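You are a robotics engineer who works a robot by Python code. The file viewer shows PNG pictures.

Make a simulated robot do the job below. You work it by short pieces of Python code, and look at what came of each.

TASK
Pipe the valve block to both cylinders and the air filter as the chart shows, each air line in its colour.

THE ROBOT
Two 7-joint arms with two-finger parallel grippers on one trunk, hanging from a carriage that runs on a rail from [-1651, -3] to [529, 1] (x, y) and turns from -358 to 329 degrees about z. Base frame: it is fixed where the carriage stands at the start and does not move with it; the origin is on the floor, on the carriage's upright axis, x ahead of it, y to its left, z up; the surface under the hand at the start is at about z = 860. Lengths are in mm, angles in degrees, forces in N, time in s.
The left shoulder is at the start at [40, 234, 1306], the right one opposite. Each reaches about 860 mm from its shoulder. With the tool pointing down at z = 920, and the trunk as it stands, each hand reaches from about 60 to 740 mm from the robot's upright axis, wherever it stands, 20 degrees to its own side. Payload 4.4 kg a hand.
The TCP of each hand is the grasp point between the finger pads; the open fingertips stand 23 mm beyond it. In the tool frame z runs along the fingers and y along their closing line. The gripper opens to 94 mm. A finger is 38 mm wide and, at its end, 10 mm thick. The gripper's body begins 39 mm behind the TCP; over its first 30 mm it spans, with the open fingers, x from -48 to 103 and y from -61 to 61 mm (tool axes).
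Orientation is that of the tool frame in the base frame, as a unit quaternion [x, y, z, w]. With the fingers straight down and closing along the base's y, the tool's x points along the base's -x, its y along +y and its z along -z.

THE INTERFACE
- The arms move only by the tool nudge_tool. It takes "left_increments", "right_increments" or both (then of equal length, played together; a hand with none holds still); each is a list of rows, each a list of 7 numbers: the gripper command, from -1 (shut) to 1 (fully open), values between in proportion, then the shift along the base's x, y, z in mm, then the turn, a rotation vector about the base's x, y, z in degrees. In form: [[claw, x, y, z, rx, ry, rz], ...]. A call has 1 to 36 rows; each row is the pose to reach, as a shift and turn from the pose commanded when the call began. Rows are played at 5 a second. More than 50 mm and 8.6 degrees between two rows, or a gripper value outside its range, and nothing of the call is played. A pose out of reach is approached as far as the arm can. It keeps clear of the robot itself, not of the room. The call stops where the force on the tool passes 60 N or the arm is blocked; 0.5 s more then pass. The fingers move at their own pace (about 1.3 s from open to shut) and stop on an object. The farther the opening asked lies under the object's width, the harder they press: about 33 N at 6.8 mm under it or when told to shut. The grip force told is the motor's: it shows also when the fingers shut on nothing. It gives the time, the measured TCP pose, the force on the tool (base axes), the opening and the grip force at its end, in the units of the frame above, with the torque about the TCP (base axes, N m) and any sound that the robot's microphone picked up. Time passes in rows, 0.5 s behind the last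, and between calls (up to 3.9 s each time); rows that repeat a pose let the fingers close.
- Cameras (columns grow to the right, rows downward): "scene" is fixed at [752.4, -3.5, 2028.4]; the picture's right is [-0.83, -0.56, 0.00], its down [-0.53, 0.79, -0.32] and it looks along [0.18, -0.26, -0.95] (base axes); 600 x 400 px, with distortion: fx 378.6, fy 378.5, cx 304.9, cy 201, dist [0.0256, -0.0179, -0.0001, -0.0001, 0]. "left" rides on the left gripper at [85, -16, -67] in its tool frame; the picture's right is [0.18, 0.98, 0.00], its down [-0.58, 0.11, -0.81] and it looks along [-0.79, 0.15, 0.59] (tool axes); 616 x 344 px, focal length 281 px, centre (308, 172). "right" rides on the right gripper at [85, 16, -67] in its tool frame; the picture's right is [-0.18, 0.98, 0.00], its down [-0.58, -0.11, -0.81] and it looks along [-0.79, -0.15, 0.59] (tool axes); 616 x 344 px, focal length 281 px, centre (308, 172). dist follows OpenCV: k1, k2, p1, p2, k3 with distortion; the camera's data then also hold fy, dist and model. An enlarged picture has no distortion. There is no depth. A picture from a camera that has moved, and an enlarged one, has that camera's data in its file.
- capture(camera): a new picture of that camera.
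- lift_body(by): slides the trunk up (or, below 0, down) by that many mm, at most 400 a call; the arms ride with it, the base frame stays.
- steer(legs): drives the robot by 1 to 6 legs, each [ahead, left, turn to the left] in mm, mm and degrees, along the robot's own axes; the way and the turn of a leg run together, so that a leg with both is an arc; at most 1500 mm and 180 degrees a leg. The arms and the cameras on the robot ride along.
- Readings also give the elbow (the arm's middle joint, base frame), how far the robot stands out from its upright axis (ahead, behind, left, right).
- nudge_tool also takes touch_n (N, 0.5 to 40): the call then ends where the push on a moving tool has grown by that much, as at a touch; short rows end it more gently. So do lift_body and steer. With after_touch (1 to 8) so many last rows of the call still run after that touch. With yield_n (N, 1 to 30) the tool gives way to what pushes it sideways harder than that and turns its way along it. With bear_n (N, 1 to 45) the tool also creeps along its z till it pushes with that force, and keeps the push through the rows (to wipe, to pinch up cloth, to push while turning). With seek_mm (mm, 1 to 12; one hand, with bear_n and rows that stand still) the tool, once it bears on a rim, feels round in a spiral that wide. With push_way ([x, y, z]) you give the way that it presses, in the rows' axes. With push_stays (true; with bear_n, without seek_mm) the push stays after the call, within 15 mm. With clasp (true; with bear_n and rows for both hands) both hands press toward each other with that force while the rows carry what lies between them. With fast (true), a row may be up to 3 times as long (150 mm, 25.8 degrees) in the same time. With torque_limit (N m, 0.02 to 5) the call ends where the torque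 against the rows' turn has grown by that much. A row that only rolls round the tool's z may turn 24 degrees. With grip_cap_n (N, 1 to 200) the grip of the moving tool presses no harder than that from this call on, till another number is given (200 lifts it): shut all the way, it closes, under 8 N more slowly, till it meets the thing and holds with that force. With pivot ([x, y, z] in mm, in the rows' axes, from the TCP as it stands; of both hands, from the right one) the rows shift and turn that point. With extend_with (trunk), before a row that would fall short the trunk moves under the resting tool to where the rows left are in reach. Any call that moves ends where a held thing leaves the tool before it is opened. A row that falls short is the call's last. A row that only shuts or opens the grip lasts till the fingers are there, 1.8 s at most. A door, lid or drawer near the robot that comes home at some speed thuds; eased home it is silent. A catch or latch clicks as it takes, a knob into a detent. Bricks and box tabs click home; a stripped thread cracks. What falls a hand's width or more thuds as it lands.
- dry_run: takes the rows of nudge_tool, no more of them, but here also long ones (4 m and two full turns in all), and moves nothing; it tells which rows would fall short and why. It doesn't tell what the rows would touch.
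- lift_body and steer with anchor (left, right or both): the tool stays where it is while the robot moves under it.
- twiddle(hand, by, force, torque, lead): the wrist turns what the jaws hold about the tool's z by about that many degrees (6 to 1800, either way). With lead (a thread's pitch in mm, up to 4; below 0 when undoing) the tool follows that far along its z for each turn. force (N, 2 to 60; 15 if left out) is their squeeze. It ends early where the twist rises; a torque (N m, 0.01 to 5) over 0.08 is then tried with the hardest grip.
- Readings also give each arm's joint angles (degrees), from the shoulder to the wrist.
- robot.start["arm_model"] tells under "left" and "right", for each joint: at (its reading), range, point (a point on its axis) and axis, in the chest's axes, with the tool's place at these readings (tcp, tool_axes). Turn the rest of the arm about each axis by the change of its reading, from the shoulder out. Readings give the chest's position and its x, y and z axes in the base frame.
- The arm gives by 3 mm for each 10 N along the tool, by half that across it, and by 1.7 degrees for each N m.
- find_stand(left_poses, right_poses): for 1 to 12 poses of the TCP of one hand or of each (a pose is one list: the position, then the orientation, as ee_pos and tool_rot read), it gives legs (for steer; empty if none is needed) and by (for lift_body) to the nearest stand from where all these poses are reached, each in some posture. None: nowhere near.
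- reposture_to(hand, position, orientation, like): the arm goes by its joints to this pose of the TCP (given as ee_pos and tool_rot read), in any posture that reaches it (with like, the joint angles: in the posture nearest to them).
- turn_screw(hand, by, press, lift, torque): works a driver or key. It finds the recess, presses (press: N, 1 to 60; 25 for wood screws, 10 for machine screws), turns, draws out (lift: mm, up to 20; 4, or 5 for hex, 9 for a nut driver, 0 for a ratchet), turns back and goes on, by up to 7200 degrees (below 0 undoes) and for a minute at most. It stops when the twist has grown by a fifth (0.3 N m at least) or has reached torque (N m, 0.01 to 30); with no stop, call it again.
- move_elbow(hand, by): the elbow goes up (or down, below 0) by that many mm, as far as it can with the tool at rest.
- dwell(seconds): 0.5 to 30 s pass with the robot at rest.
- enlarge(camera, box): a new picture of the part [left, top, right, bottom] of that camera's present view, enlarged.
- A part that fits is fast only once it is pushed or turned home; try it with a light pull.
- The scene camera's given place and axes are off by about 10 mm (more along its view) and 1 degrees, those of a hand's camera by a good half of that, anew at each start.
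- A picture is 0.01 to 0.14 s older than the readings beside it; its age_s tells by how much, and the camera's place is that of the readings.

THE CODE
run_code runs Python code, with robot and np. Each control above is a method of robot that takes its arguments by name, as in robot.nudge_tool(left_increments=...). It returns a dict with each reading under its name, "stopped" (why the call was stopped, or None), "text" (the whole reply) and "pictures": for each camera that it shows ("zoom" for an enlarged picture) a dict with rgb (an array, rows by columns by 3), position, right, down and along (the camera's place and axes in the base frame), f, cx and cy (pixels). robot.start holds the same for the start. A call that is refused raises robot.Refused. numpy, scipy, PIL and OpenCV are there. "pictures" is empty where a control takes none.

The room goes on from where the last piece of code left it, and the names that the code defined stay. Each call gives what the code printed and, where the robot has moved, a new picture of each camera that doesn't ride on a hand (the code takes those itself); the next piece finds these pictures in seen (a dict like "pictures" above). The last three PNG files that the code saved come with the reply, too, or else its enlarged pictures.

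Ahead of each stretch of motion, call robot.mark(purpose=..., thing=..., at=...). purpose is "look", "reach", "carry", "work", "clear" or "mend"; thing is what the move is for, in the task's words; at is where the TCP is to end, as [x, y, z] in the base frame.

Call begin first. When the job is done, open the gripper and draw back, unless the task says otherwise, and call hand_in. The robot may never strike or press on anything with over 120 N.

Request:
begin()

```text
The code runs in /workdir/runs/start0.
t: 0.0
left_ee_pos: [447.4, 21.9, 1186.0]
left_tool_rot: [0.001, 1.0, 0.0, 0.001]
left_ft_force: [0.1, 0.4, -0.6]
left_wrist_torque: [0.0, -0.01, 0.02]
left_finger_gap: 93.8
left_gripper_force: 0.0
left_joint angles: [73.3, 16.7, -63.3, 108.3, 80.5, -115.2, 85.7]
left_elbow: [392.5, 314.9, 1217.7]
right_ee_pos: [354.9, -342.0, 1182.4]
right_tool_rot: [0.0, 1.0, -0.001, -0.001]
right_ft_force: [-0.1, 1.3, 0.1]
right_wrist_torque: [0.02, 0.0, 0.02]
right_finger_gap: 93.8
right_gripper_force: 0.0
right_joint angles: [42.9, 66.8, -26.4, 133.9, 90.4, -115.0, 57.5]
right_elbow: [168.5, -570.8, 1206.8]
trunk travel left (down, up): [-443.0, 327.0]
robot x, y, heading: [-0.2, 1.4, -0.2]
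stands out: [496.0, 94.0, 385.0, 655.0]
chest position: [0.7, 0.3, 1305.9]
chest axes: [[1.0, 0.0, 0.0], [0.0, 1.0, 0.0], [0.0, 0.0, 1.0]]
at 0 s; pictures: scene
```

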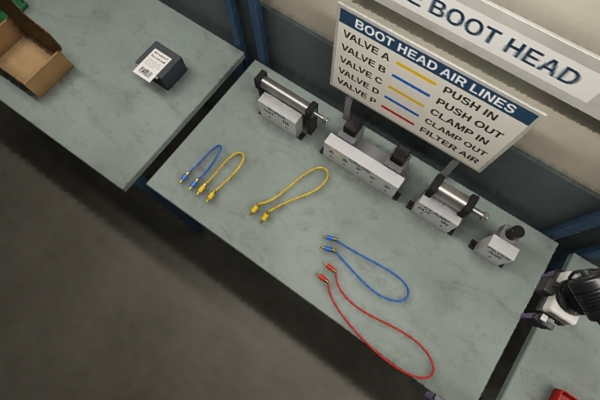

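```python
from PIL import Image
import json
print(robot.start.keys())
for k,v in robot.start.items():
    if k not in('pictures','text'): print(k,v)
p=robot.start['pictures']['scene']; print({k:v for k,v in p.items() if k!='rgb'})
def save(pic,name): Image.fromarray(pic['rgb']).save(name)
r=robot.enlarge(camera='scene',box=[320,0,560,180]); save(r['pictures']['zoom'],'a.png')
print({k:v for k,v in r['pictures']['zoom'].items() if k!='rgb'}, r['pictures']['zoom']['rgb'].shape)
r=robot.enlarge(camera='scene',box=[240,60,420,210]); save(r['pictures']['zoom'],'b.png')
r=robot.enlarge(camera='scene',box=[380,150,560,290]); save(r['pictures']['zoom'],'c.png')
```

```text
dict_keys(['stopped', 'text', 't', 'left_ee_pos', 'left_tool_rot', 'left_ft_force', 'left_wrist_torque', 'left_finger_gap', 'left_gripper_force', 'left_joint angles', 'left_elbow', 'right_ee_pos', 'right_tool_rot', 'right_ft_force', 'right_wrist_torque', 'right_finger_gap', 'right_gripper_force', 'right_joint angles', 'right_elbow', 'trunk travel left (down, up)', 'robot x, y, heading', 'stands out', 'chest position', 'chest axes', 'pictures', 'arm_model'])
stopped None
t 0.0
left_ee_pos [447.4, 21.9, 1186.0]
left_tool_rot [0.001, 1.0, 0.0, 0.001]
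left_ft_force [0.1, 0.4, -0.6]
left_wrist_torque [0.0, -0.01, 0.02]
left_finger_gap 93.8
left_gripper_force 0.0
left_joint angles [73.3, 16.7, -63.3, 108.3, 80.5, -115.2, 85.7]
left_elbow [392.5, 314.9, 1217.7]
right_ee_pos [354.9, -342.0, 1182.4]
right_tool_rot [0.0, 1.0, -0.001, -0.001]
right_ft_force [-0.1, 1.3, 0.1]
right_wrist_torque [0.02, 0.0, 0.02]
right_finger_gap 93.8
right_gripper_force 0.0
right_joint angles [42.9, 66.8, -26.4, 133.9, 90.4, -115.0, 57.5]
right_elbow [168.5, -570.8, 1206.8]
trunk travel left (down, up) [-443.0, 327.0]
robot x, y, heading [-0.2, 1.4, -0.2]
stands out [496.0, 94.0, 385.0, 655.0]
chest position [0.7, 0.3, 1305.9]
chest axes [[1.0, 0.0, 0.0], [0.0, 1.0, 0.0], [0.0, 0.0, 1.0]]
arm_model {'left': {'at': [73.32, 16.69, -63.29, 108.31, 80.55, -115.17, 85.73], 'range': [[-66.0, 170.0], [-23.0, 147.0], [-147.0, 147.0], [2.0, 144.0], [-164.0, 164.0], [-115.0, 115.0], [-172.0, 172.0]], 'point': [[40.0, 161.4, 0.0], [40.0, 234.3, 0.0], [143.1, 266.6, -30.9], [395.4, 315.1, -91.8], [433.3, 221.2, -52.1], [448.3, 21.5, 42.0], [448.3, 21.5, -13.0]], 'axis': [[0.0, -1.0, 0.0], [0.287, 0.0, 0.9579], [-0.9176, -0.2872, 0.2749], [-0.1327, -0.4305, -0.8928], [-0.0676, 0.9026, -0.4252], [-0.9972, -0.0745, 0.0002], [0.0002, -0.0001, 1.0]], 'slides': [False, False, False, False, False, False, False], 'tcp': [448.2, 21.5, -120.0], 'tool_axes': [[-1.0, -0.0002, 0.0002], [-0.0002, 1.0, 0.0001], [-0.0002, 0.0001, -1.0]]}, 'right': {'at': [42.85, 66.82, -26.45, 133.95, 90.44, -115.02, 57.52], 'range': [[-66.0, 170.0], [-23.0, 147.0], [-147.0, 147.0], [2.0, 144.0], [-164.0, 164.0], [-115.0, 115.0], [-172.0, 172.0]], 'point': [[40.0, -161.4, 0.0], [40.0, -234.4, 0.0], [70.1, -337.6, -32.4], [169.5, -573.1, -98.4], [246.6, -510.4, -54.2], [354.4, -341.3, 39.3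], [354.4, -341.3, -15.7]], 'axis': [[0.0, -1.0, 0.0], [-0.7331, 0.0, -0.6801], [0.2677, -0.9192, -0.2886], [-0.2332, -0.3525, 0.9063], [0.4873, 0.7642, 0.4226], [0.8433, -0.5374, -0.0004], [-0.0005, 0.0, -1.0]], 'slides': [False, False, False, False, False, False, False], 'tcp': [354.3, -341.3, -122.7], 'tool_axes': [[-1.0, 0.0005, 0.0005], [0.0005, 1.0, 0.0], [-0.0005, 0.0, -1.0]]}}
{'position': array([ 752.4,   -3.5, 2028.4]), 'right': array([-0.8284, -0.5602,  0.    ]), 'down': array([-0.5309,  0.7851, -0.3188]), 'along': array([ 0.1786, -0.2641, -0.9478]), 'f': 378.6, 'cx': 304.9, 'cy': 201.0, 'fy': 378.5, 'dist': array([ 0.0256, -0.0179, -0.0001, -0.0001,  0.    ]), 'model': 'radial', 'age_s': 0.048}
{'position': array([ 752.4,   -3.5, 2028.4]), 'right': array([-0.8284, -0.5602,  0.    ]), 'down': array([-0.5309,  0.7851, -0.3188]), 'along': array([ 0.1786, -0.2641, -0.9478]), 'f': 836.9, 'cx': 3.4, 'cy': 441.7, 'age_s': 0.048} (396, 600, 3)
at 0 s; pictures: a.png, b.png, c.png
```

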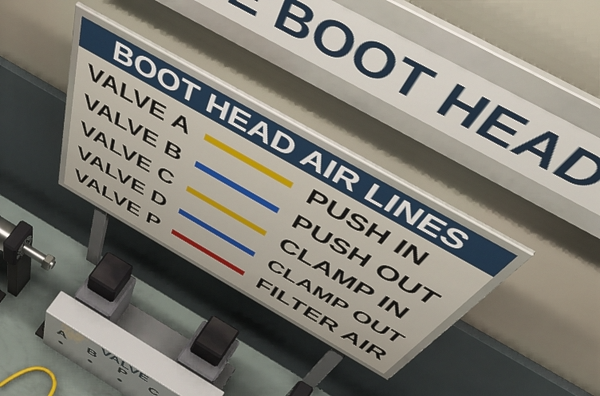

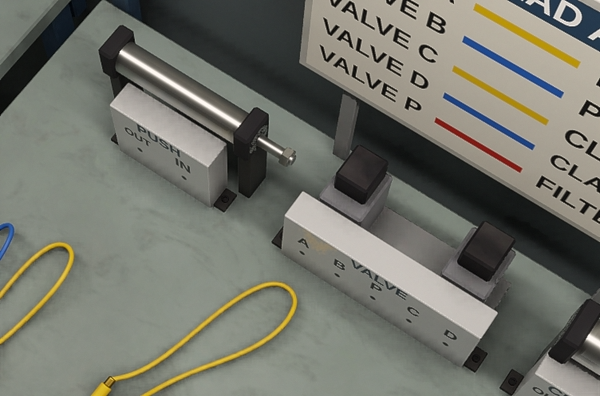

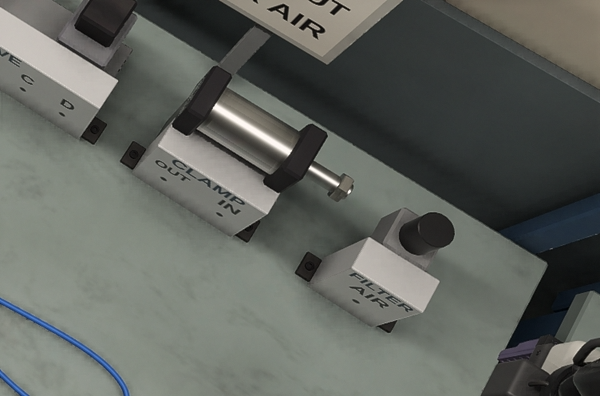

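```python
r=robot.enlarge(camera='scene',box=[165,130,285,230]); save(r['pictures']['zoom'],'a.png')
r=robot.enlarge(camera='scene',box=[290,215,410,315]); save(r['pictures']['zoom'],'b.png')
r=robot.enlarge(camera='scene',box=[150,40,600,400]); save(r['pictures']['zoom'],'c.png')
```

```text
at 0 s; pictures: a.png, b.png, c.png
```

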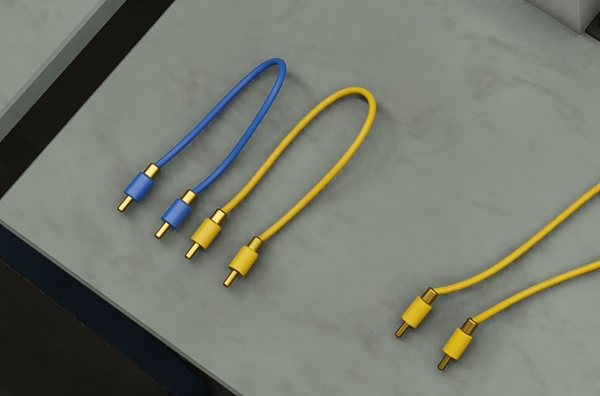

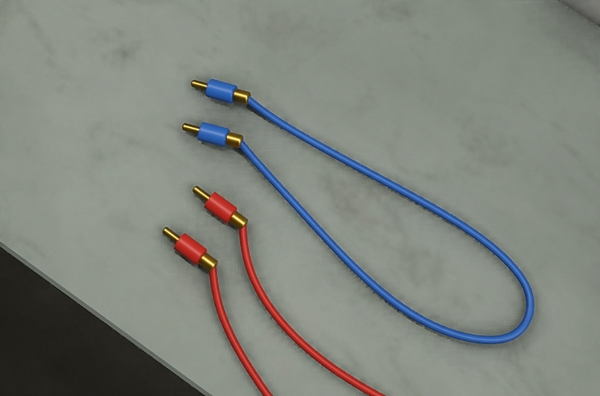

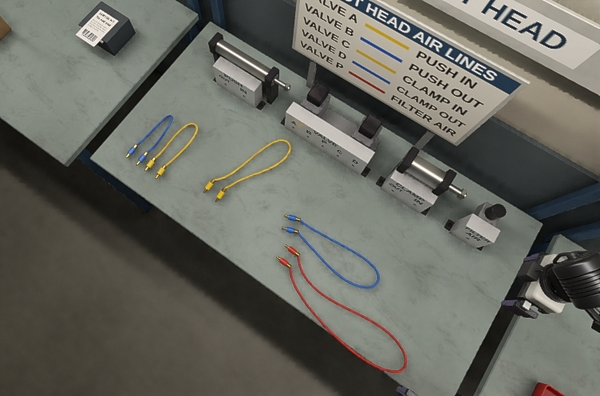

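```python
r=robot.capture(camera='left'); save(r['pictures']['left'],'a.png'); print({k:v for k,v in r['pictures']['left'].items() if k!='rgb'})
r=robot.capture(camera='right'); save(r['pictures']['right'],'b.png'); print({k:v for k,v in r['pictures']['right'].items() if k!='rgb'})
r=robot.capture(camera='scene'); Image.fromarray(r['pictures']['scene']['rgb']).resize((1500,1000),Image.LANCZOS).save('c.png')
```

```text
{'position': array([ 364.5,    5.9, 1252.7]), 'right': array([-1.843e-01,  9.829e-01,  2.000e-04]), 'down': array([0.5813, 0.1088, 0.8064]), 'along': array([ 0.7926,  0.1487, -0.5914]), 'f': 280.7, 'cx': 308.0, 'cy': 172.0, 'age_s': 0.041}
{'position': array([ 269.8, -324. , 1250.6]), 'right': array([ 1.845e-01,  9.828e-01, -2.000e-04]), 'down': array([ 0.5824, -0.1091,  0.8056]), 'along': array([ 0.7917, -0.1487, -0.5924]), 'f': 280.7, 'cx': 308.0, 'cy': 172.0, 'age_s': 0.02}
at 0 s; pictures: a.png, b.png, c.png
```

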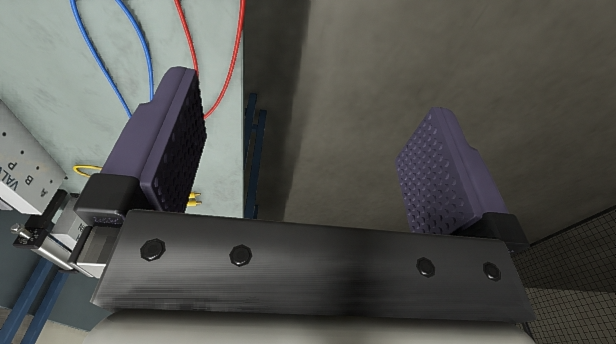

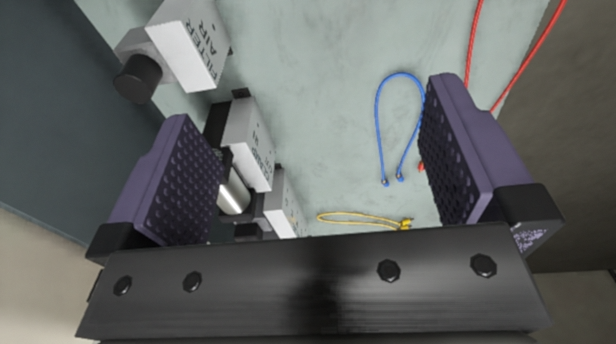

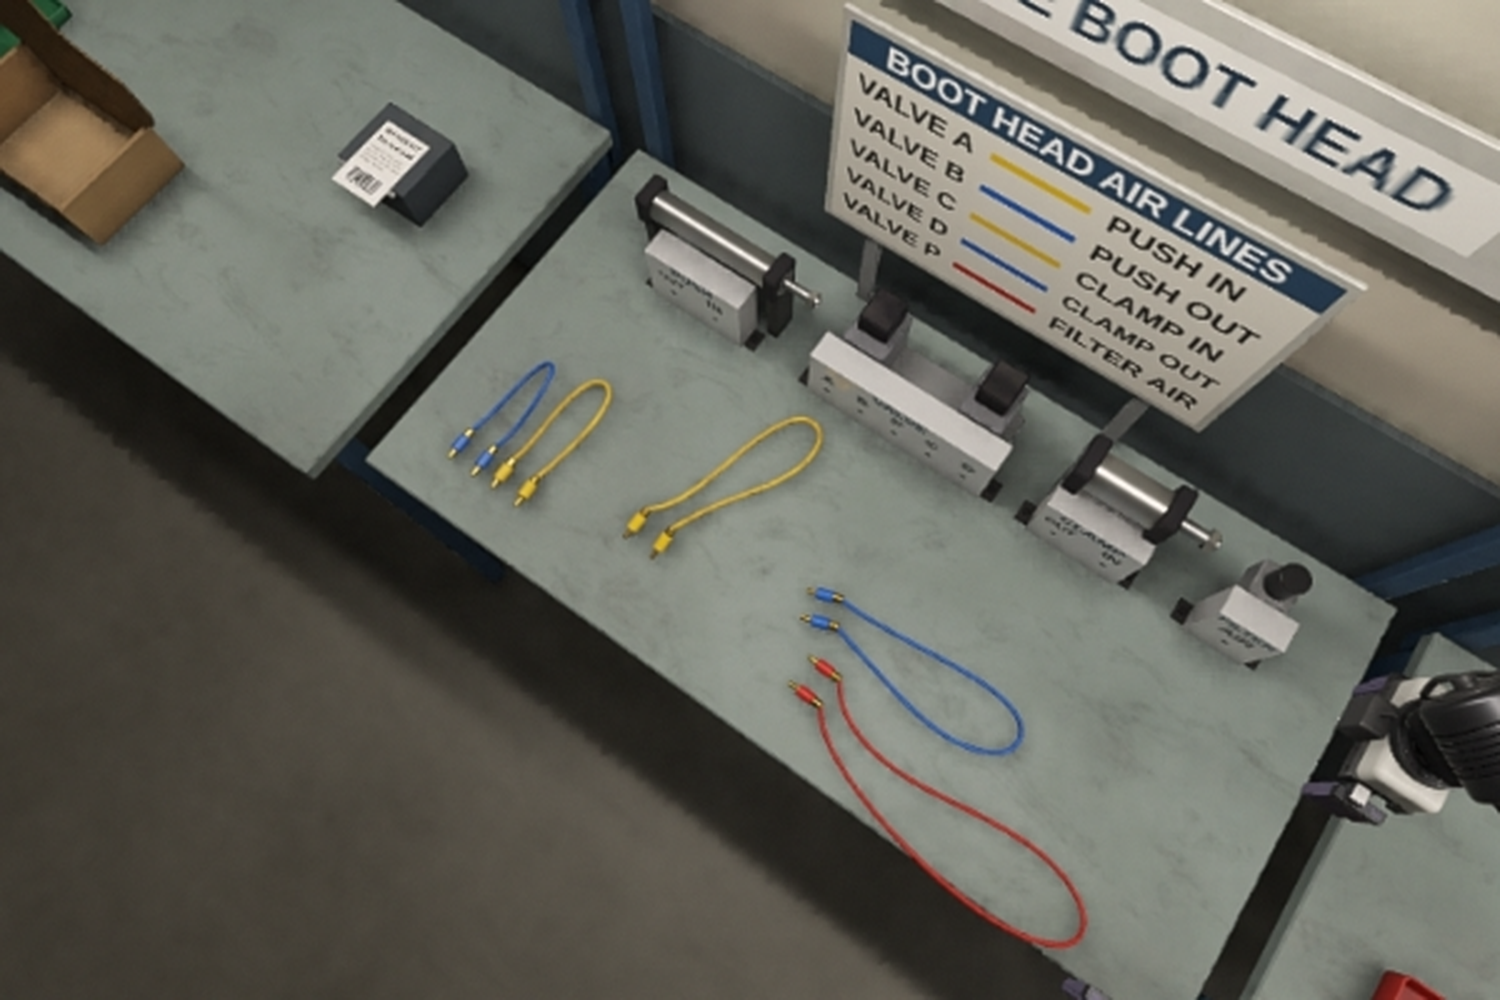

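```python
import cv2
from scipy.spatial.transform import Rotation as Rot
np.set_printoptions(precision=1,suppress=True,linewidth=150)
def ray(p,u,v):
    fx=p['f']; fy=p.get('fy',fx)
    if 'dist' in p and p['dist'] is not None:
        K=np.array([[fx,0,p['cx']],[0,fy,p['cy']],[0,0,1]])
        x,y=cv2.undistortPoints(np.array([[[u,v]]],float),K,np.array(p['dist'],float))[0,0]
    else: x,y=(u-p['cx'])/fx,(v-p['cy'])/fy
    d=x*np.array(p['right'])+y*np.array(p['down'])+np.array(p['along'])
    return np.array(p['position'],float),d/np.linalg.norm(d)
def onplane(p,u,v,z,ax=2):
    o,d=ray(p,u,v); return o+d*(z-o[ax])/d[ax]
def proj(p,X):
    d=np.array(X,float)-p['position']; x=d@p['right']/(d@p['along']); y=d@p['down']/(d@p['along'])
    if 'dist' in p and p['dist'] is not None:
        k=p['dist']; r2=x*x+y*y; s=1+k[0]*r2+k[1]*r2*r2; x*=s; y*=s
    return np.array([p['cx']+p['f']*x,p['cy']+p.get('fy',p['f'])*y])
def tri(obs):
    A=np.zeros((3,3));b=np.zeros(3);R=[]
    for p,u,v in obs:
        o,d=ray(p,u,v);M=np.eye(3)-np.outer(d,d);A+=M;b+=M@o;R.append((o,M))
    X=np.linalg.solve(A,b); return X,[round(float(np.linalg.norm(M@(X-o))),2) for o,M in R]
S=robot.start['pictures']['scene']
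pts={'corner_farL':(637,151),'corner_nearL':(367,459),'corner_farR':(1395,608),'edge':(1200,995),'nearedge':(900,865),
'bS1':(461,443),'bS2':(484,460),'yS1':(505,471),'yS2':(527,489),'yL1':(637,522),'yL2':(663,541),'bL1':(826,594),'bL2':(822,621),'r1':(824,668),'r2':(804,693),
'valve_footL':(804,378),'valve_footR':(990,490),'push_footL':(650,284),'push_footR':(752,340),'clamp_footL':(1026,512),'filter_footL':(1182,611)}
for k,(u,v) in pts.items(): print(k,onplane(S,u/2.5-.5,v/2.5-.5,860))
```

```text
corner_farL [1437.2 -681.3  860. ]
corner_nearL [1440.3  -87.9  860. ]
corner_farR [ 243.6 -656.4  860. ]
edge [ 254.4 -125.4  860. ]
nearedge [596.8 -53.7 860. ]
bS1 [1352.9 -174.6  860. ]
bS2 [1312.3 -172.9  860. ]
yS1 [1279.7 -176.3  860. ]
yS2 [1240.1 -172.7  860. ]
yL1 [1094.2 -216.8  860. ]
yL2 [1051.3 -214.9  860. ]
bL1 [ 839.9 -273.7  860. ]
bL2 [ 825.4 -241.9  860. ]
r1 [ 791.5 -194.2  860. ]
r2 [ 795.3 -155.   860. ]
valve_footL [1028.1 -509.8  860. ]
valve_footR [ 737.9 -510.6  860. ]
push_footL [1288.3 -510.3  860. ]
push_footR [1119.5 -518.   860. ]
clamp_footL [ 684.3 -510.3  860. ]
filter_footL [ 460.2 -504.8  860. ]
at 0 s; pictures: none, as the robot has not moved
```

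```python
def zoom(cam,box,name=None):
    r=robot.enlarge(camera=cam,box=[int(b) for b in box]); p=r['pictures']['zoom']
    if name: save(p,name)
    return p
R0=robot.capture(camera='right')['pictures']['right']; L0=robot.capture(camera='left')['pictures']['left']
zr1=zoom('right',[340,130,480,240],'a.png')
zr2=zoom('right',[110,0,330,240],'b.png')
zl1=zoom('left',[0,90,220,270],'c.png')
for z in(zr1,zr2,zl1): print(z['rgb'].shape,z['f'],z['cx'],z['cy'])
```

```text
(344, 616, 3) 877.9 -11.0 131.3
(344, 616, 3) 402.4 434.1 246.5
(344, 616, 3) 536.5 588.6 156.7
at 0 s; pictures: a.png, b.png, c.png
```

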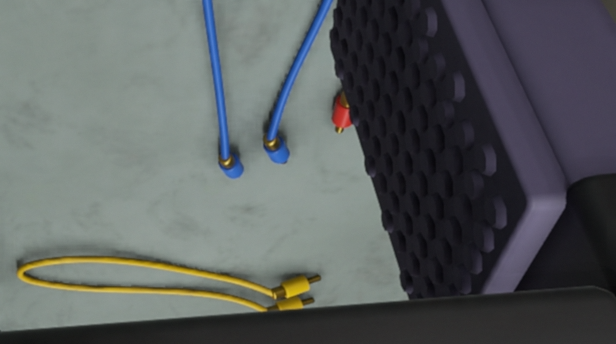

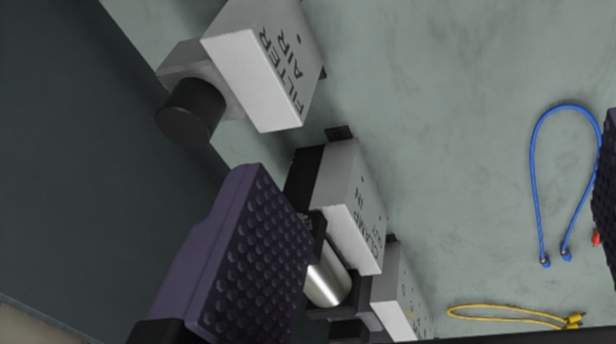

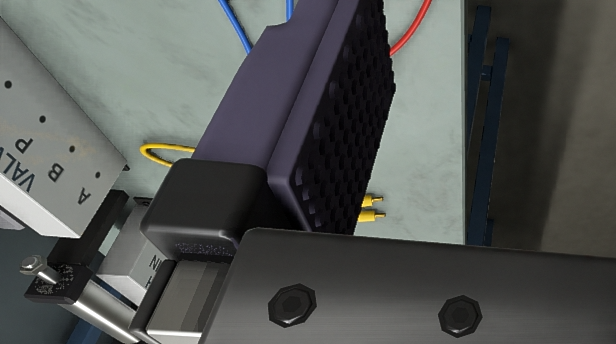

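```python
zs_valve=zoom('scene',[315,125,415,195]); zs_push=zoom('scene',[245,75,335,145]); zs_clamp=zoom('scene',[400,180,490,245]); zs_filt=zoom('scene',[455,215,545,280])
def big(p,name,s=2): Image.fromarray(p['rgb']).resize((p['rgb'].shape[1]*s,p['rgb'].shape[0]*s),Image.BICUBIC).save(name)
big(zs_valve,'a.png'); big(zs_push,'b.png')
Image.fromarray(np.vstack([zs_clamp['rgb'],zs_filt['rgb']])).resize((1200,1584),Image.BICUBIC).save('c.png')
```

```text
at 0 s; pictures: a.png, b.png, c.png
```

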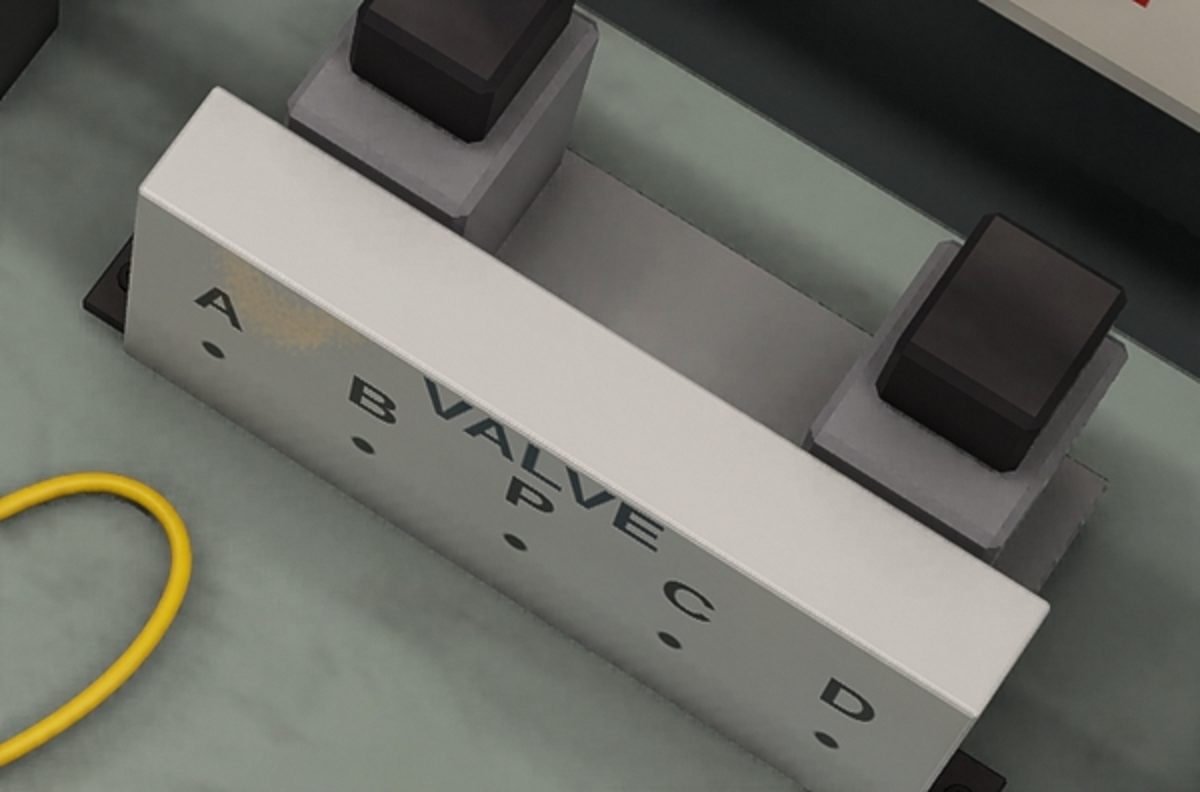

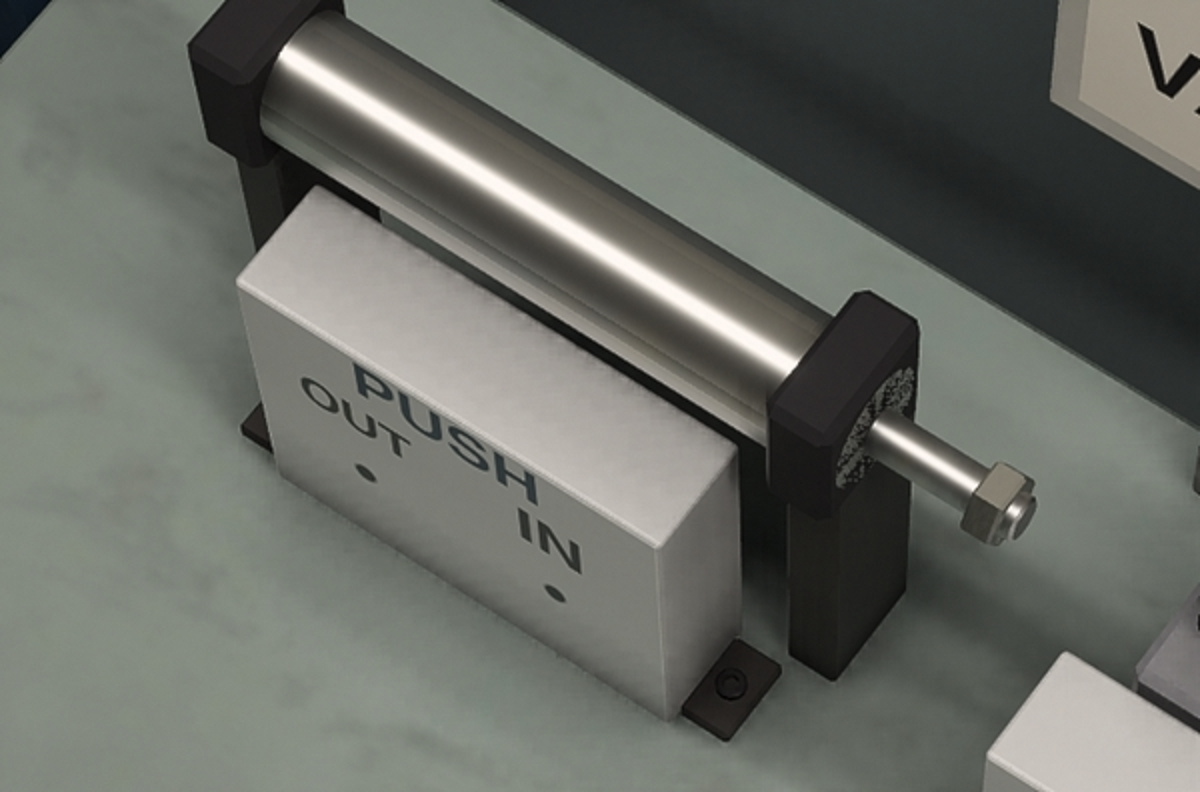

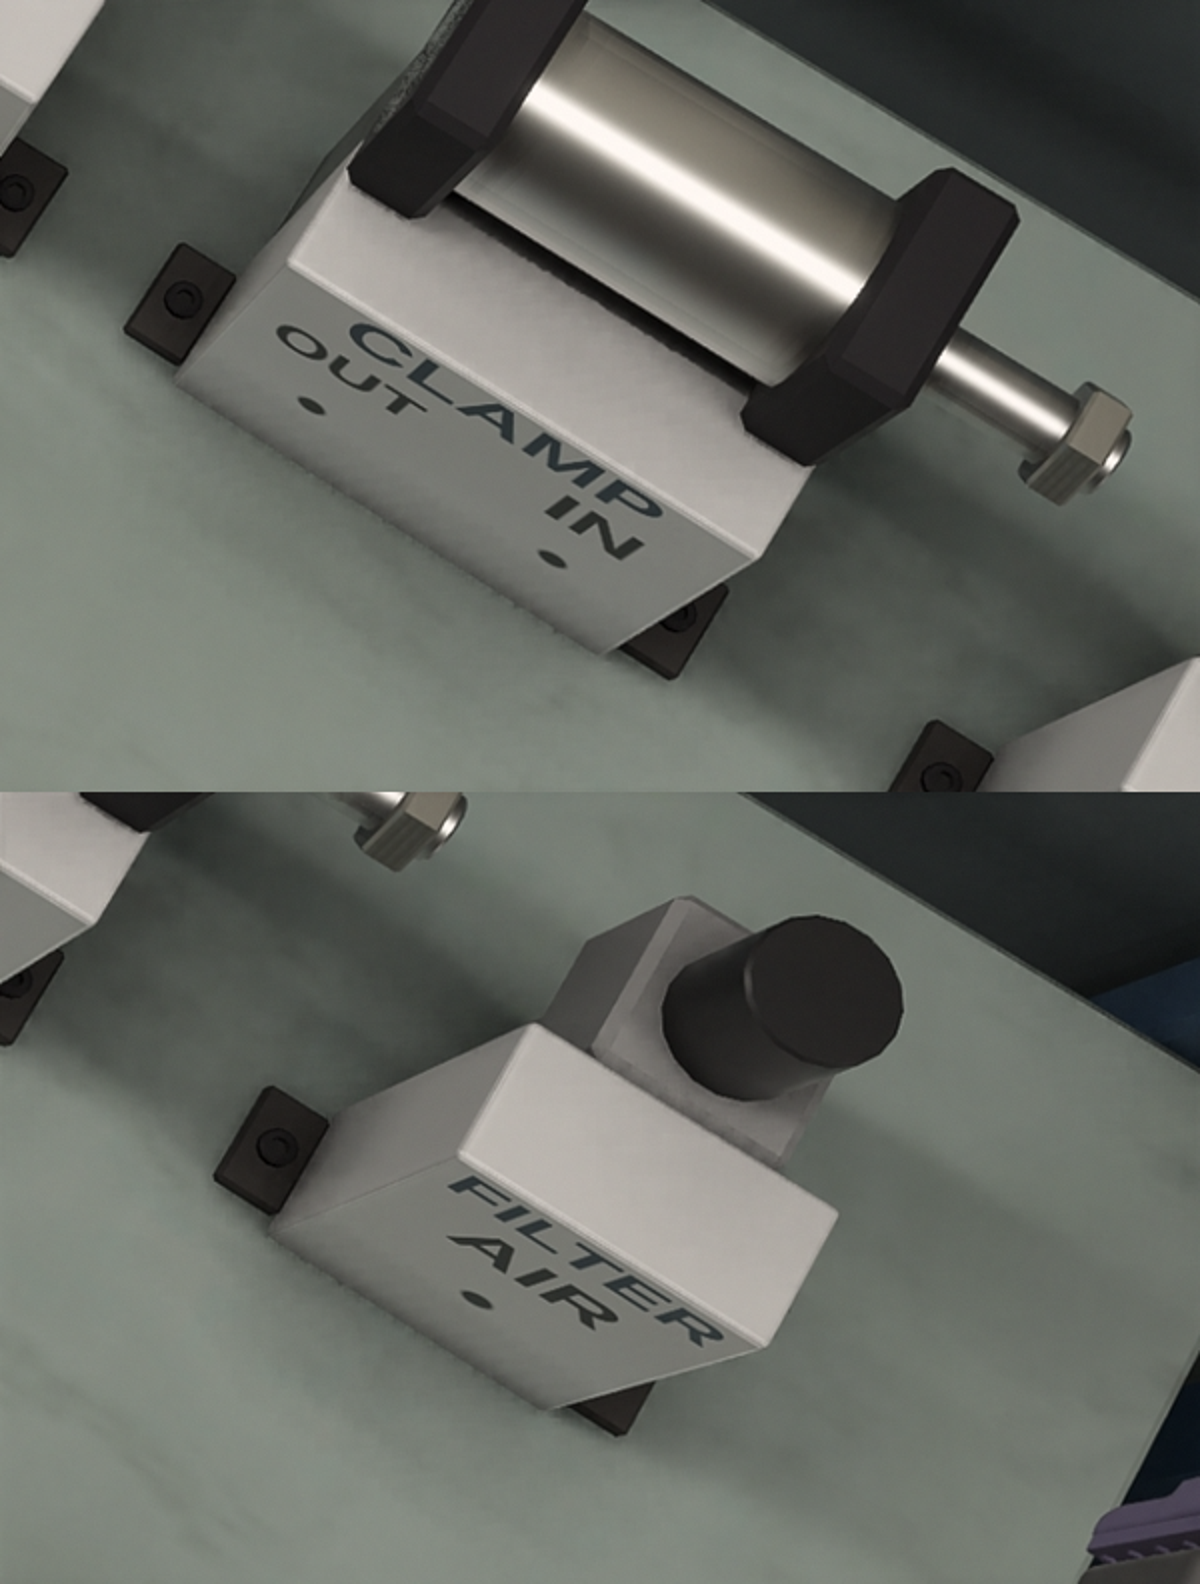

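```python
def blob(p,u,v,r=12,dark=True):
    g=cv2.cvtColor(p['rgb'],cv2.COLOR_RGB2GRAY).astype(float)
    for it in range(3):
        u0,v0=int(round(u)),int(round(v))
        w=g[max(v0-r,0):v0+r+1,max(u0-r,0):u0+r+1]
        bg=np.median(np.r_[w[0],w[-1],w[:,0],w[:,-1]]); lo=np.percentile(w,2)
        m=np.clip((bg-w)/(bg-lo+1e-6),0,1); m[m<0.3]=0
        n,lab=cv2.connectedComponents((m>0).astype(np.uint8))
        yy,xx=np.mgrid[:w.shape[0],:w.shape[1]]; yy=yy+max(v0-r,0); xx=xx+max(u0-r,0)
        best=min(range(1,n),key=lambda i:np.hypot(xx[lab==i].mean()-u,yy[lab==i].mean()-v)-np.sqrt((lab==i).sum()))
        m=m*(lab==best)
        u,v=(m*xx).sum()/m.sum(),(m*yy).sum()/m.sum()
    return u,v
so={}
for k,p,(u,v) in [('A',zs_valve,(213,349)),('B',zs_valve,(363,445)),('P',zs_valve,(515,542)),('C',zs_valve,(670,640)),('D',zs_valve,(826,740)),('PO',zs_push,(366,473)),('PI',zs_push,(555,594)),('CO',zs_clamp,(312,405)),('CI',zs_clamp,(552,559)),('F',zs_filt,(477,1300-792))]:
    so[k]=(p,)+blob(p,u/2,v/2,10); print(k,so[k][1:])
for k,p,(u,v) in [('A',zl1,(97,175)),('B',zl1,(72,149)),('P',zl1,(43,119)),('C',zl1,(8,84)),('F',zr2,(298,38)),('CI',zr2,(362,180))]:
    uv=blob(p,u,v,6); print(k,uv,tri([so[k],(p,)+uv]))
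zb=zoom('scene',[290,215,410,315]); zy=zoom('scene',[165,130,285,230])
print('bL1',tri([(zb,221,91),(zr1,232,167)])); print('bL2',tri([(zb,213,134),(zr1,277,151)]))
print('yL2',tri([(zy,457,343),(zr1,295,287),(zl1,362,202)]))
print('valve bottom',onplane(zs_valve,125/2,348/2,860),'push bottom',onplane(zs_push,668/2,720/2,860),onplane(zs_push,280/2,472/2,860),'clamp',onplane(zs_clamp,175/2,378/2,860),onplane(zs_clamp,603/2,655/2,860),'filter',onplane(zs_filt,270/2,(1230-792)/2,860),onplane(zs_filt,545/2,(1410-792)/2,860))
```

```text
A (np.float64(106.08447822312895), np.float64(174.46126863440801))
B (np.float64(181.11974669172196), np.float64(222.19545192845032))
P (np.float64(257.1486076657875), np.float64(270.62834298289863))
C (np.float64(334.3303985059536), np.float64(319.73857448659084))
D (np.float64(412.7146731742019), np.float64(369.5416327625893))
PO (np.float64(182.43359530974345), np.float64(236.09937391471485))
PI (np.float64(277.01367336233693), np.float64(296.27480284708946))
CO (np.float64(155.32384882849277), np.float64(202.50977411152283))
CI (np.float64(275.6847534566137), np.float64(279.0885083555561))
F (np.float64(237.97196999135335), np.float64(253.48203710750607))
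A (np.float64(97.28570363784716), np.float64(174.5416293971906)) (array([ 989.3, -485.5,  892.7]), [12.46, 12.46])
B (np.float64(71.58618155062163), np.float64(148.67328188202134)) (array([ 937. , -485.1,  892.7]), [11.78, 11.78])
P (np.float64(42.07263990892653), np.float64(118.76766534926426)) (array([ 884.8, -484.9,  892.5]), [11.06, 11.06])
C (np.float64(7.6912887291462555), np.float64(84.10664571167192)) (array([ 832.6, -484.7,  892.3]), [10.31, 10.31])
F (np.float64(298.4724175469346), np.float64(38.678572480277225)) (array([ 414.6, -471.4,  911.8]), [4.66, 4.66])
CI (np.float64(361.97433484494536), np.float64(178.94379330615286)) (array([ 577.1, -472.1,  914.7]), [6.06, 6.06])
bL1 (array([ 833.3, -255.5,  890.4]), [9.14, 9.14])
bL2 (array([ 819.8, -224.2,  889.3]), [9.14, 9.14])
yL2 (array([1041.4, -191.5,  880.6]), [17.73, 11.29, 14.75])
valve bottom [1012.5 -497.2  860. ] push bottom [1124.5 -499.4  860. ] [1272.8 -502.7  860. ] clamp [ 673.5 -490.1  860. ] [ 544.9 -486.4  860. ] filter [ 449.6 -485.1  860. ] [ 371.8 -482.4  860. ]
at 0 s; pictures: 020_zoom.png, 021_zoom.png
```

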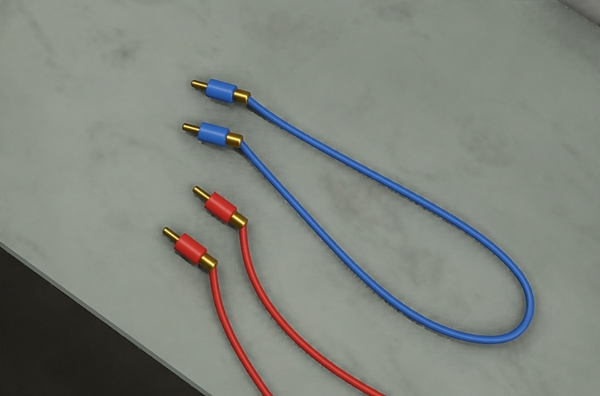

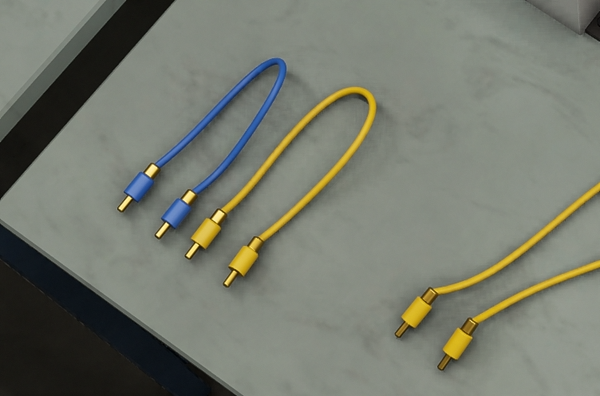

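```python
zr3=zoom('right',[120,0,260,100]); zr4=zoom('right',[200,80,330,240]); zl2=zoom('left',[0,90,120,280])
big(zr3,'a.png'); big(zr4,'b.png'); big(zl2,'c.png')
```

```text
at 0 s; pictures: a.png, b.png, c.png
```

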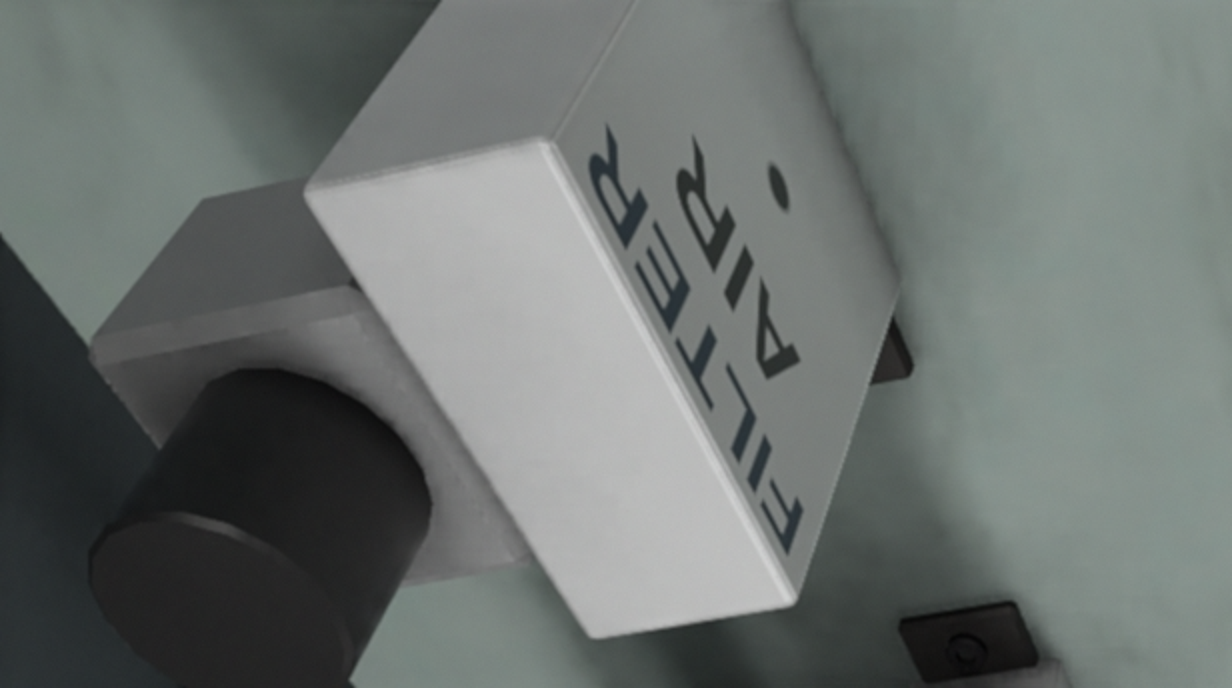

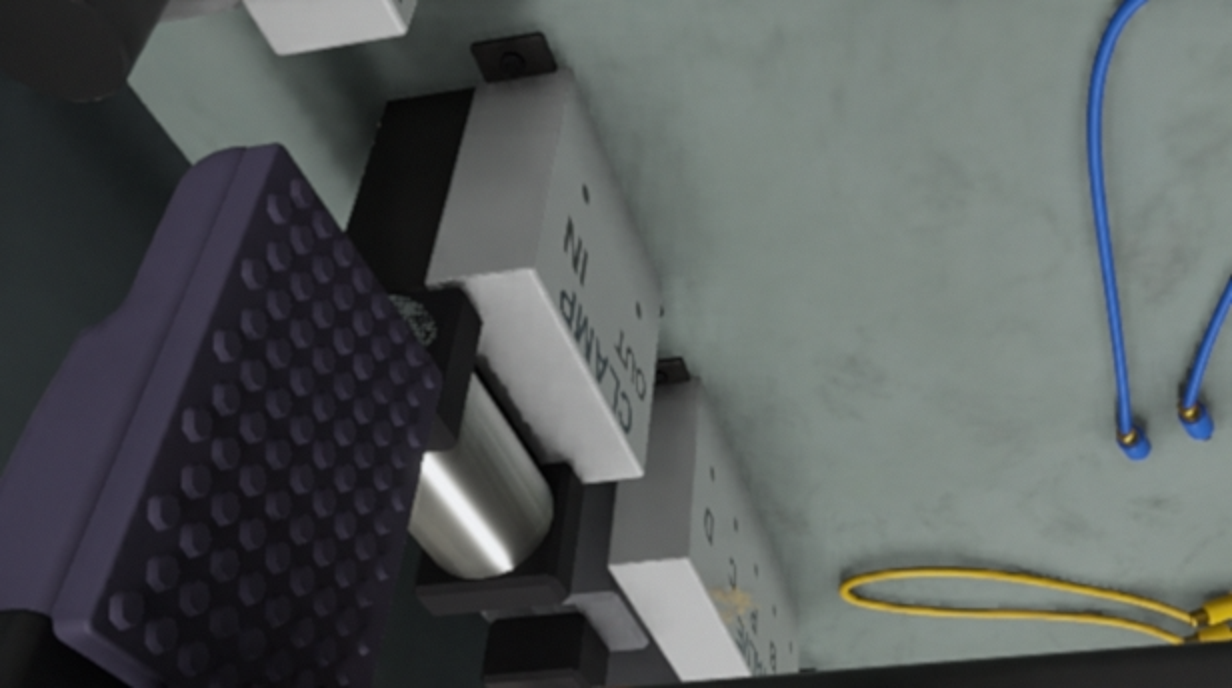

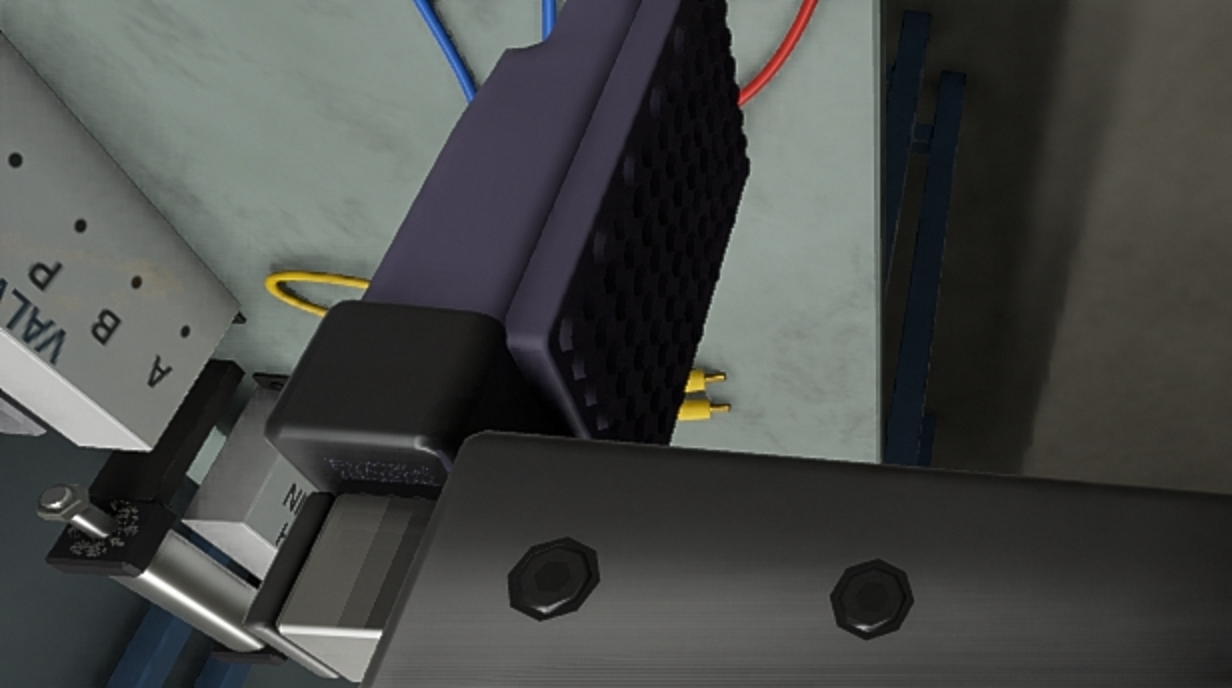

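```python
from scipy.optimize import least_squares
CAL={c:np.zeros(6) for c in('scene','left','right')}
def cor(p,cam,c=None):
    c=CAL[cam] if c is None else c
    R=np.array([p['right'],p['down'],p['along']],float).T
    U,_,Vt=np.linalg.svd(R);R=U@Vt
    R2=R@Rot.from_rotvec(np.radians(c[3:])).as_matrix()
    q=dict(p); q['position']=np.array(p['position'])+R@c[:3]; q['right'],q['down'],q['along']=R2.T
    return q
OBS=[] # name,cam,pic,u,v,sigma_px
def add(cam,p,d,s=1,sig=1.0):
    for k,(u,v) in d.items(): OBS.append((k,cam,{a:b for a,b in p.items() if a!='rgb'},(u+.5)/s-.5,(v+.5)/s-.5,sig))
for k,(p,u,v) in so.items(): add('scene',p,{k:(u,v)},1,0.6)
add('scene',zs_filt,{'fFTL':(459,365),'fFTR':(765,555),'fBTL':(534,229),'fBTR':(839,422),'fFBL':(270,438),'fFBR':(545,618)},2,1.5)
add('right',zr3,{'fFTR':(548,138),'fBTR':(303,190),'fFTL':(797,602),'fBTL':(593,640),'fFBL':(902,288),'F':(779,187)},2,1.5)
add('scene',zs_clamp,{'cFTL':(289,264),'cFTR':(757,559),'cFBR':(603,655),'cFBL':(175,378)},2,1.5)
add('right',zr4,{'cFTR':(533,269),'cFTL':(643,475),'cFBR':(572,70),'CI':(586,194),'CO':(639,310),'vFTR':(689,558),'vBTR':(610,567),'D':(712,474),'C':(736,525),'P':(756,571),'B':(774,610),'A':(790,648)},2,1.0)
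add('scene',zs_valve,{'vFTL':(139,189),'vBTL':(218,87),'vFTR':(975,715),'vBTR':(1050,606),'vFBL':(125,348)},2,1.5)
add('left',zl2,{'vFTL':(153,450),'vBTL':(78,447),'vFBL':(243,305),'A':(185,331),'B':(136,282),'P':(80,226),'C':(15,160),'pFTR':(241,522),'pBTR':(183,518),'yL2tip':(725,377),'yL1tip':(731,408)},2,1.0)
add('scene',zs_push,{'pFTR':(659,546),'pBTR':(738,447),'pFTL':(237,283),'pFBR':(668,720),'pFBL':(280,472)},2,1.5)
add('scene',zy,{'yL2tip':(441,369),'yL1tip':(398,336)},1,1.5)
add('right',zr1,{'yL2tip':(320,277),'yL1tip':(314,300)},1,1.5)
PTS={}
def BA(verbose=True,extra=None):
    names=sorted({o[0] for o in OBS})
    for n in names:
        if n not in PTS:
            ob=[(cor(o[2],o[1]),o[3],o[4]) for o in OBS if o[0]==n]
            PTS[n]=tri(ob)[0] if len({tuple(np.round(o[0]['position'])) for o in ob})>1 else onplane(*ob[0],900)
    cams=['scene','left','right']
    x0=np.r_[np.concatenate([CAL[c] for c in cams]),np.concatenate([PTS[n] for n in names])]
    def res(x,split=False):
        C={c:x[6*i:6*i+6] for i,c in enumerate(cams)}; P={n:x[18+3*i:21+3*i] for i,n in enumerate(names)}
        cache={}; r=[]
        for n,cam,p,u,v,s in OBS:
            key=(cam,tuple(p['position']),p['f'],p['cx'],p['cy'])
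            if key not in cache: cache[key]=cor(p,cam,C[cam])
            r+=list((proj(cache[key],P[n])-[u,v])/s)
        no=len(r)
        r+=list(C['scene']/[10,10,15,1,1,1])+list(C['left']/[5,5,7,.6,.6,.6])+list(C['right']/[5,5,7,.6,.6,.6])
        def same(l,ax,s):
            l=[P[k][ax] for k in l if k in P]; return list((np.array(l)-np.mean(l))/s)
        r+=same(['fFBL','fFBR','cFBL','cFBR','vFBL','pFBR','pFBL'],2,.5)
        r+=same(['A','B','P','C','D'],2,.1)+same(['PO','PI'],2,.1)+same(['CO','CI'],2,.1)
        for b in 'fcvp':
            r+=same([b+k for k in('FTL','FTR','BTL','BTR')],2,.4)
            for s_ in 'LR':
                if b+'FT'+s_ in P and b+'FB'+s_ in P: r+=list((P[b+'FT'+s_]-P[b+'FB'+s_])[:2]/.6)
        for b,l in(('f',['F']),('c',['CO','CI']),('v',list('ABPCD')),('p',['PO','PI'])):
            a,c=P[b+'FTL'],P[b+'FTR']
            for k in l: r.append((P[k][1]-(a[1]+(c[1]-a[1])*(P[k][0]-a[0])/(c[0]-a[0])))/.5)
        if extra: r+=list(extra(C,P))
        return (np.array(r),no) if split else np.array(r)
    sol=least_squares(res,x0,loss='soft_l1',f_scale=2,x_scale='jac',max_nfev=40)
    x=sol.x
    for i,c in enumerate(cams): CAL[c]=x[6*i:6*i+6]
    for i,n in enumerate(names): PTS[n]=x[18+3*i:21+3*i]
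    r,no=res(x,True); cov=np.linalg.pinv(sol.jac.T@sol.jac); sd=np.sqrt(np.diag(cov))
    if verbose:
        print('rms',np.sqrt((r[:no]**2).mean()))
        for i,c in enumerate(cams): print(c,np.round(CAL[c],2).tolist(),np.round(sd[6*i:6*i+6],2).tolist())
        for i,n in enumerate(names): print(n,PTS[n],sd[18+3*i:21+3*i])
        for o,e in zip(OBS,r[:no].reshape(-1,2)):
            if np.abs(e).max()>2.5: print('big',o[0],o[1],e)
BA()
```

```text
rms 0.3435819666255574
scene [0.47, -1.98, -4.84, -1.1, -0.44, -1.02] [7.57, 6.9, 10.03, 0.25, 0.28, 0.39]
left [-1.35, -0.58, -1.01, -0.32, -0.34, -0.21] [4.4, 4.31, 4.94, 0.29, 0.41, 0.33]
right [1.85, -0.35, 0.72, 0.86, -0.36, -0.16] [4.45, 4.26, 4.98, 0.23, 0.36, 0.33]
A [ 978.8 -466.9  905.7] [9.4 6.8 7.1]
B [ 927.3 -466.9  905.6] [8.8 6.6 7.1]
C [ 824.4 -466.9  905.6] [7.7 6.2 7.1]
CI [ 573.8 -467.4  905. ] [5.6 5.6 7.1]
CO [ 643.1 -467.4  905. ] [6.  5.7 7.1]
D [ 772.9 -467.   905.6] [7.2 6.1 7.1]
F [ 410.4 -467.7  905.2] [4.9 5.5 7.3]
P [ 875.8 -466.9  905.7] [8.2 6.4 7.1]
PI [1158.7 -467.9  902.9] [11.6  7.7  7.6]
PO [1228.1 -467.7  902.9] [12.5  8.1  7.6]
cFBL [ 672.  -468.1  867.1] [6.3 5.8 7.6]
cFBR [ 544.5 -467.7  867. ] [5.4 5.6 7.6]
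cFTL [ 671.8 -467.7  971.9] [6.3 5.8 6.4]
cFTR [ 544.6 -467.6  971.9] [5.4 5.5 6.4]
fBTL [ 449.7 -506.5  972.1] [5.1 5.8 6.5]
fBTR [ 371.2 -506.3  972. ] [5.  5.9 6.5]
fFBL [ 449.4 -468.2  867.1] [5.  5.5 7.6]
fFBR [ 371.6 -468.1  866.9] [4.9 5.5 7.6]
fFTL [ 449.1 -467.9  972. ] [5.  5.5 6.5]
fFTR [ 371.3 -468.1  972. ] [4.9 5.5 6.5]
pBTR [1118.9 -505.7  971.6] [11.1  7.8  6.8]
pFBL [1264.9 -467.5  867. ] [13.   8.3  7.6]
pFBR [1118.7 -468.   867. ] [11.1  7.5  7.6]
pFTL [1265.  -467.4  971.7] [13.   8.3  6.8]
pFTR [1118.6 -468.1  971.7] [11.1  7.5  6.8]
vBTL [1008.3 -505.7  972.8] [9.7 7.3 6.5]
vBTR [ 742.8 -505.4  972.7] [7.  6.3 6.5]
vFBL [1008.2 -467.1  866.9] [9.7 7.  7.6]
vFTL [1008.3 -466.9  972.7] [9.7 7.  6.5]
vFTR [ 742.9 -467.1  972.7] [6.9 6.  6.5]
yL1tip [1081.8 -163.5  868.8] [10.5  6.3  7.6]
yL2tip [1037.2 -162.2  867.7] [10.   6.   7.5]
at 0 s; pictures: none, as the robot has not moved
```

```python
zp1=zoom('scene',[170,165,230,210]); zp2=zoom('scene',[305,228,365,288]); zg=zoom('scene',[510,255,600,345])
big(zp1,'a.png'); big(zp2,'b.png'); big(zg,'c.png')
print(zp1['f'],zp2['f'])
```

```text
3332.6 2498.3
at 0 s; pictures: a.png, b.png, c.png
```

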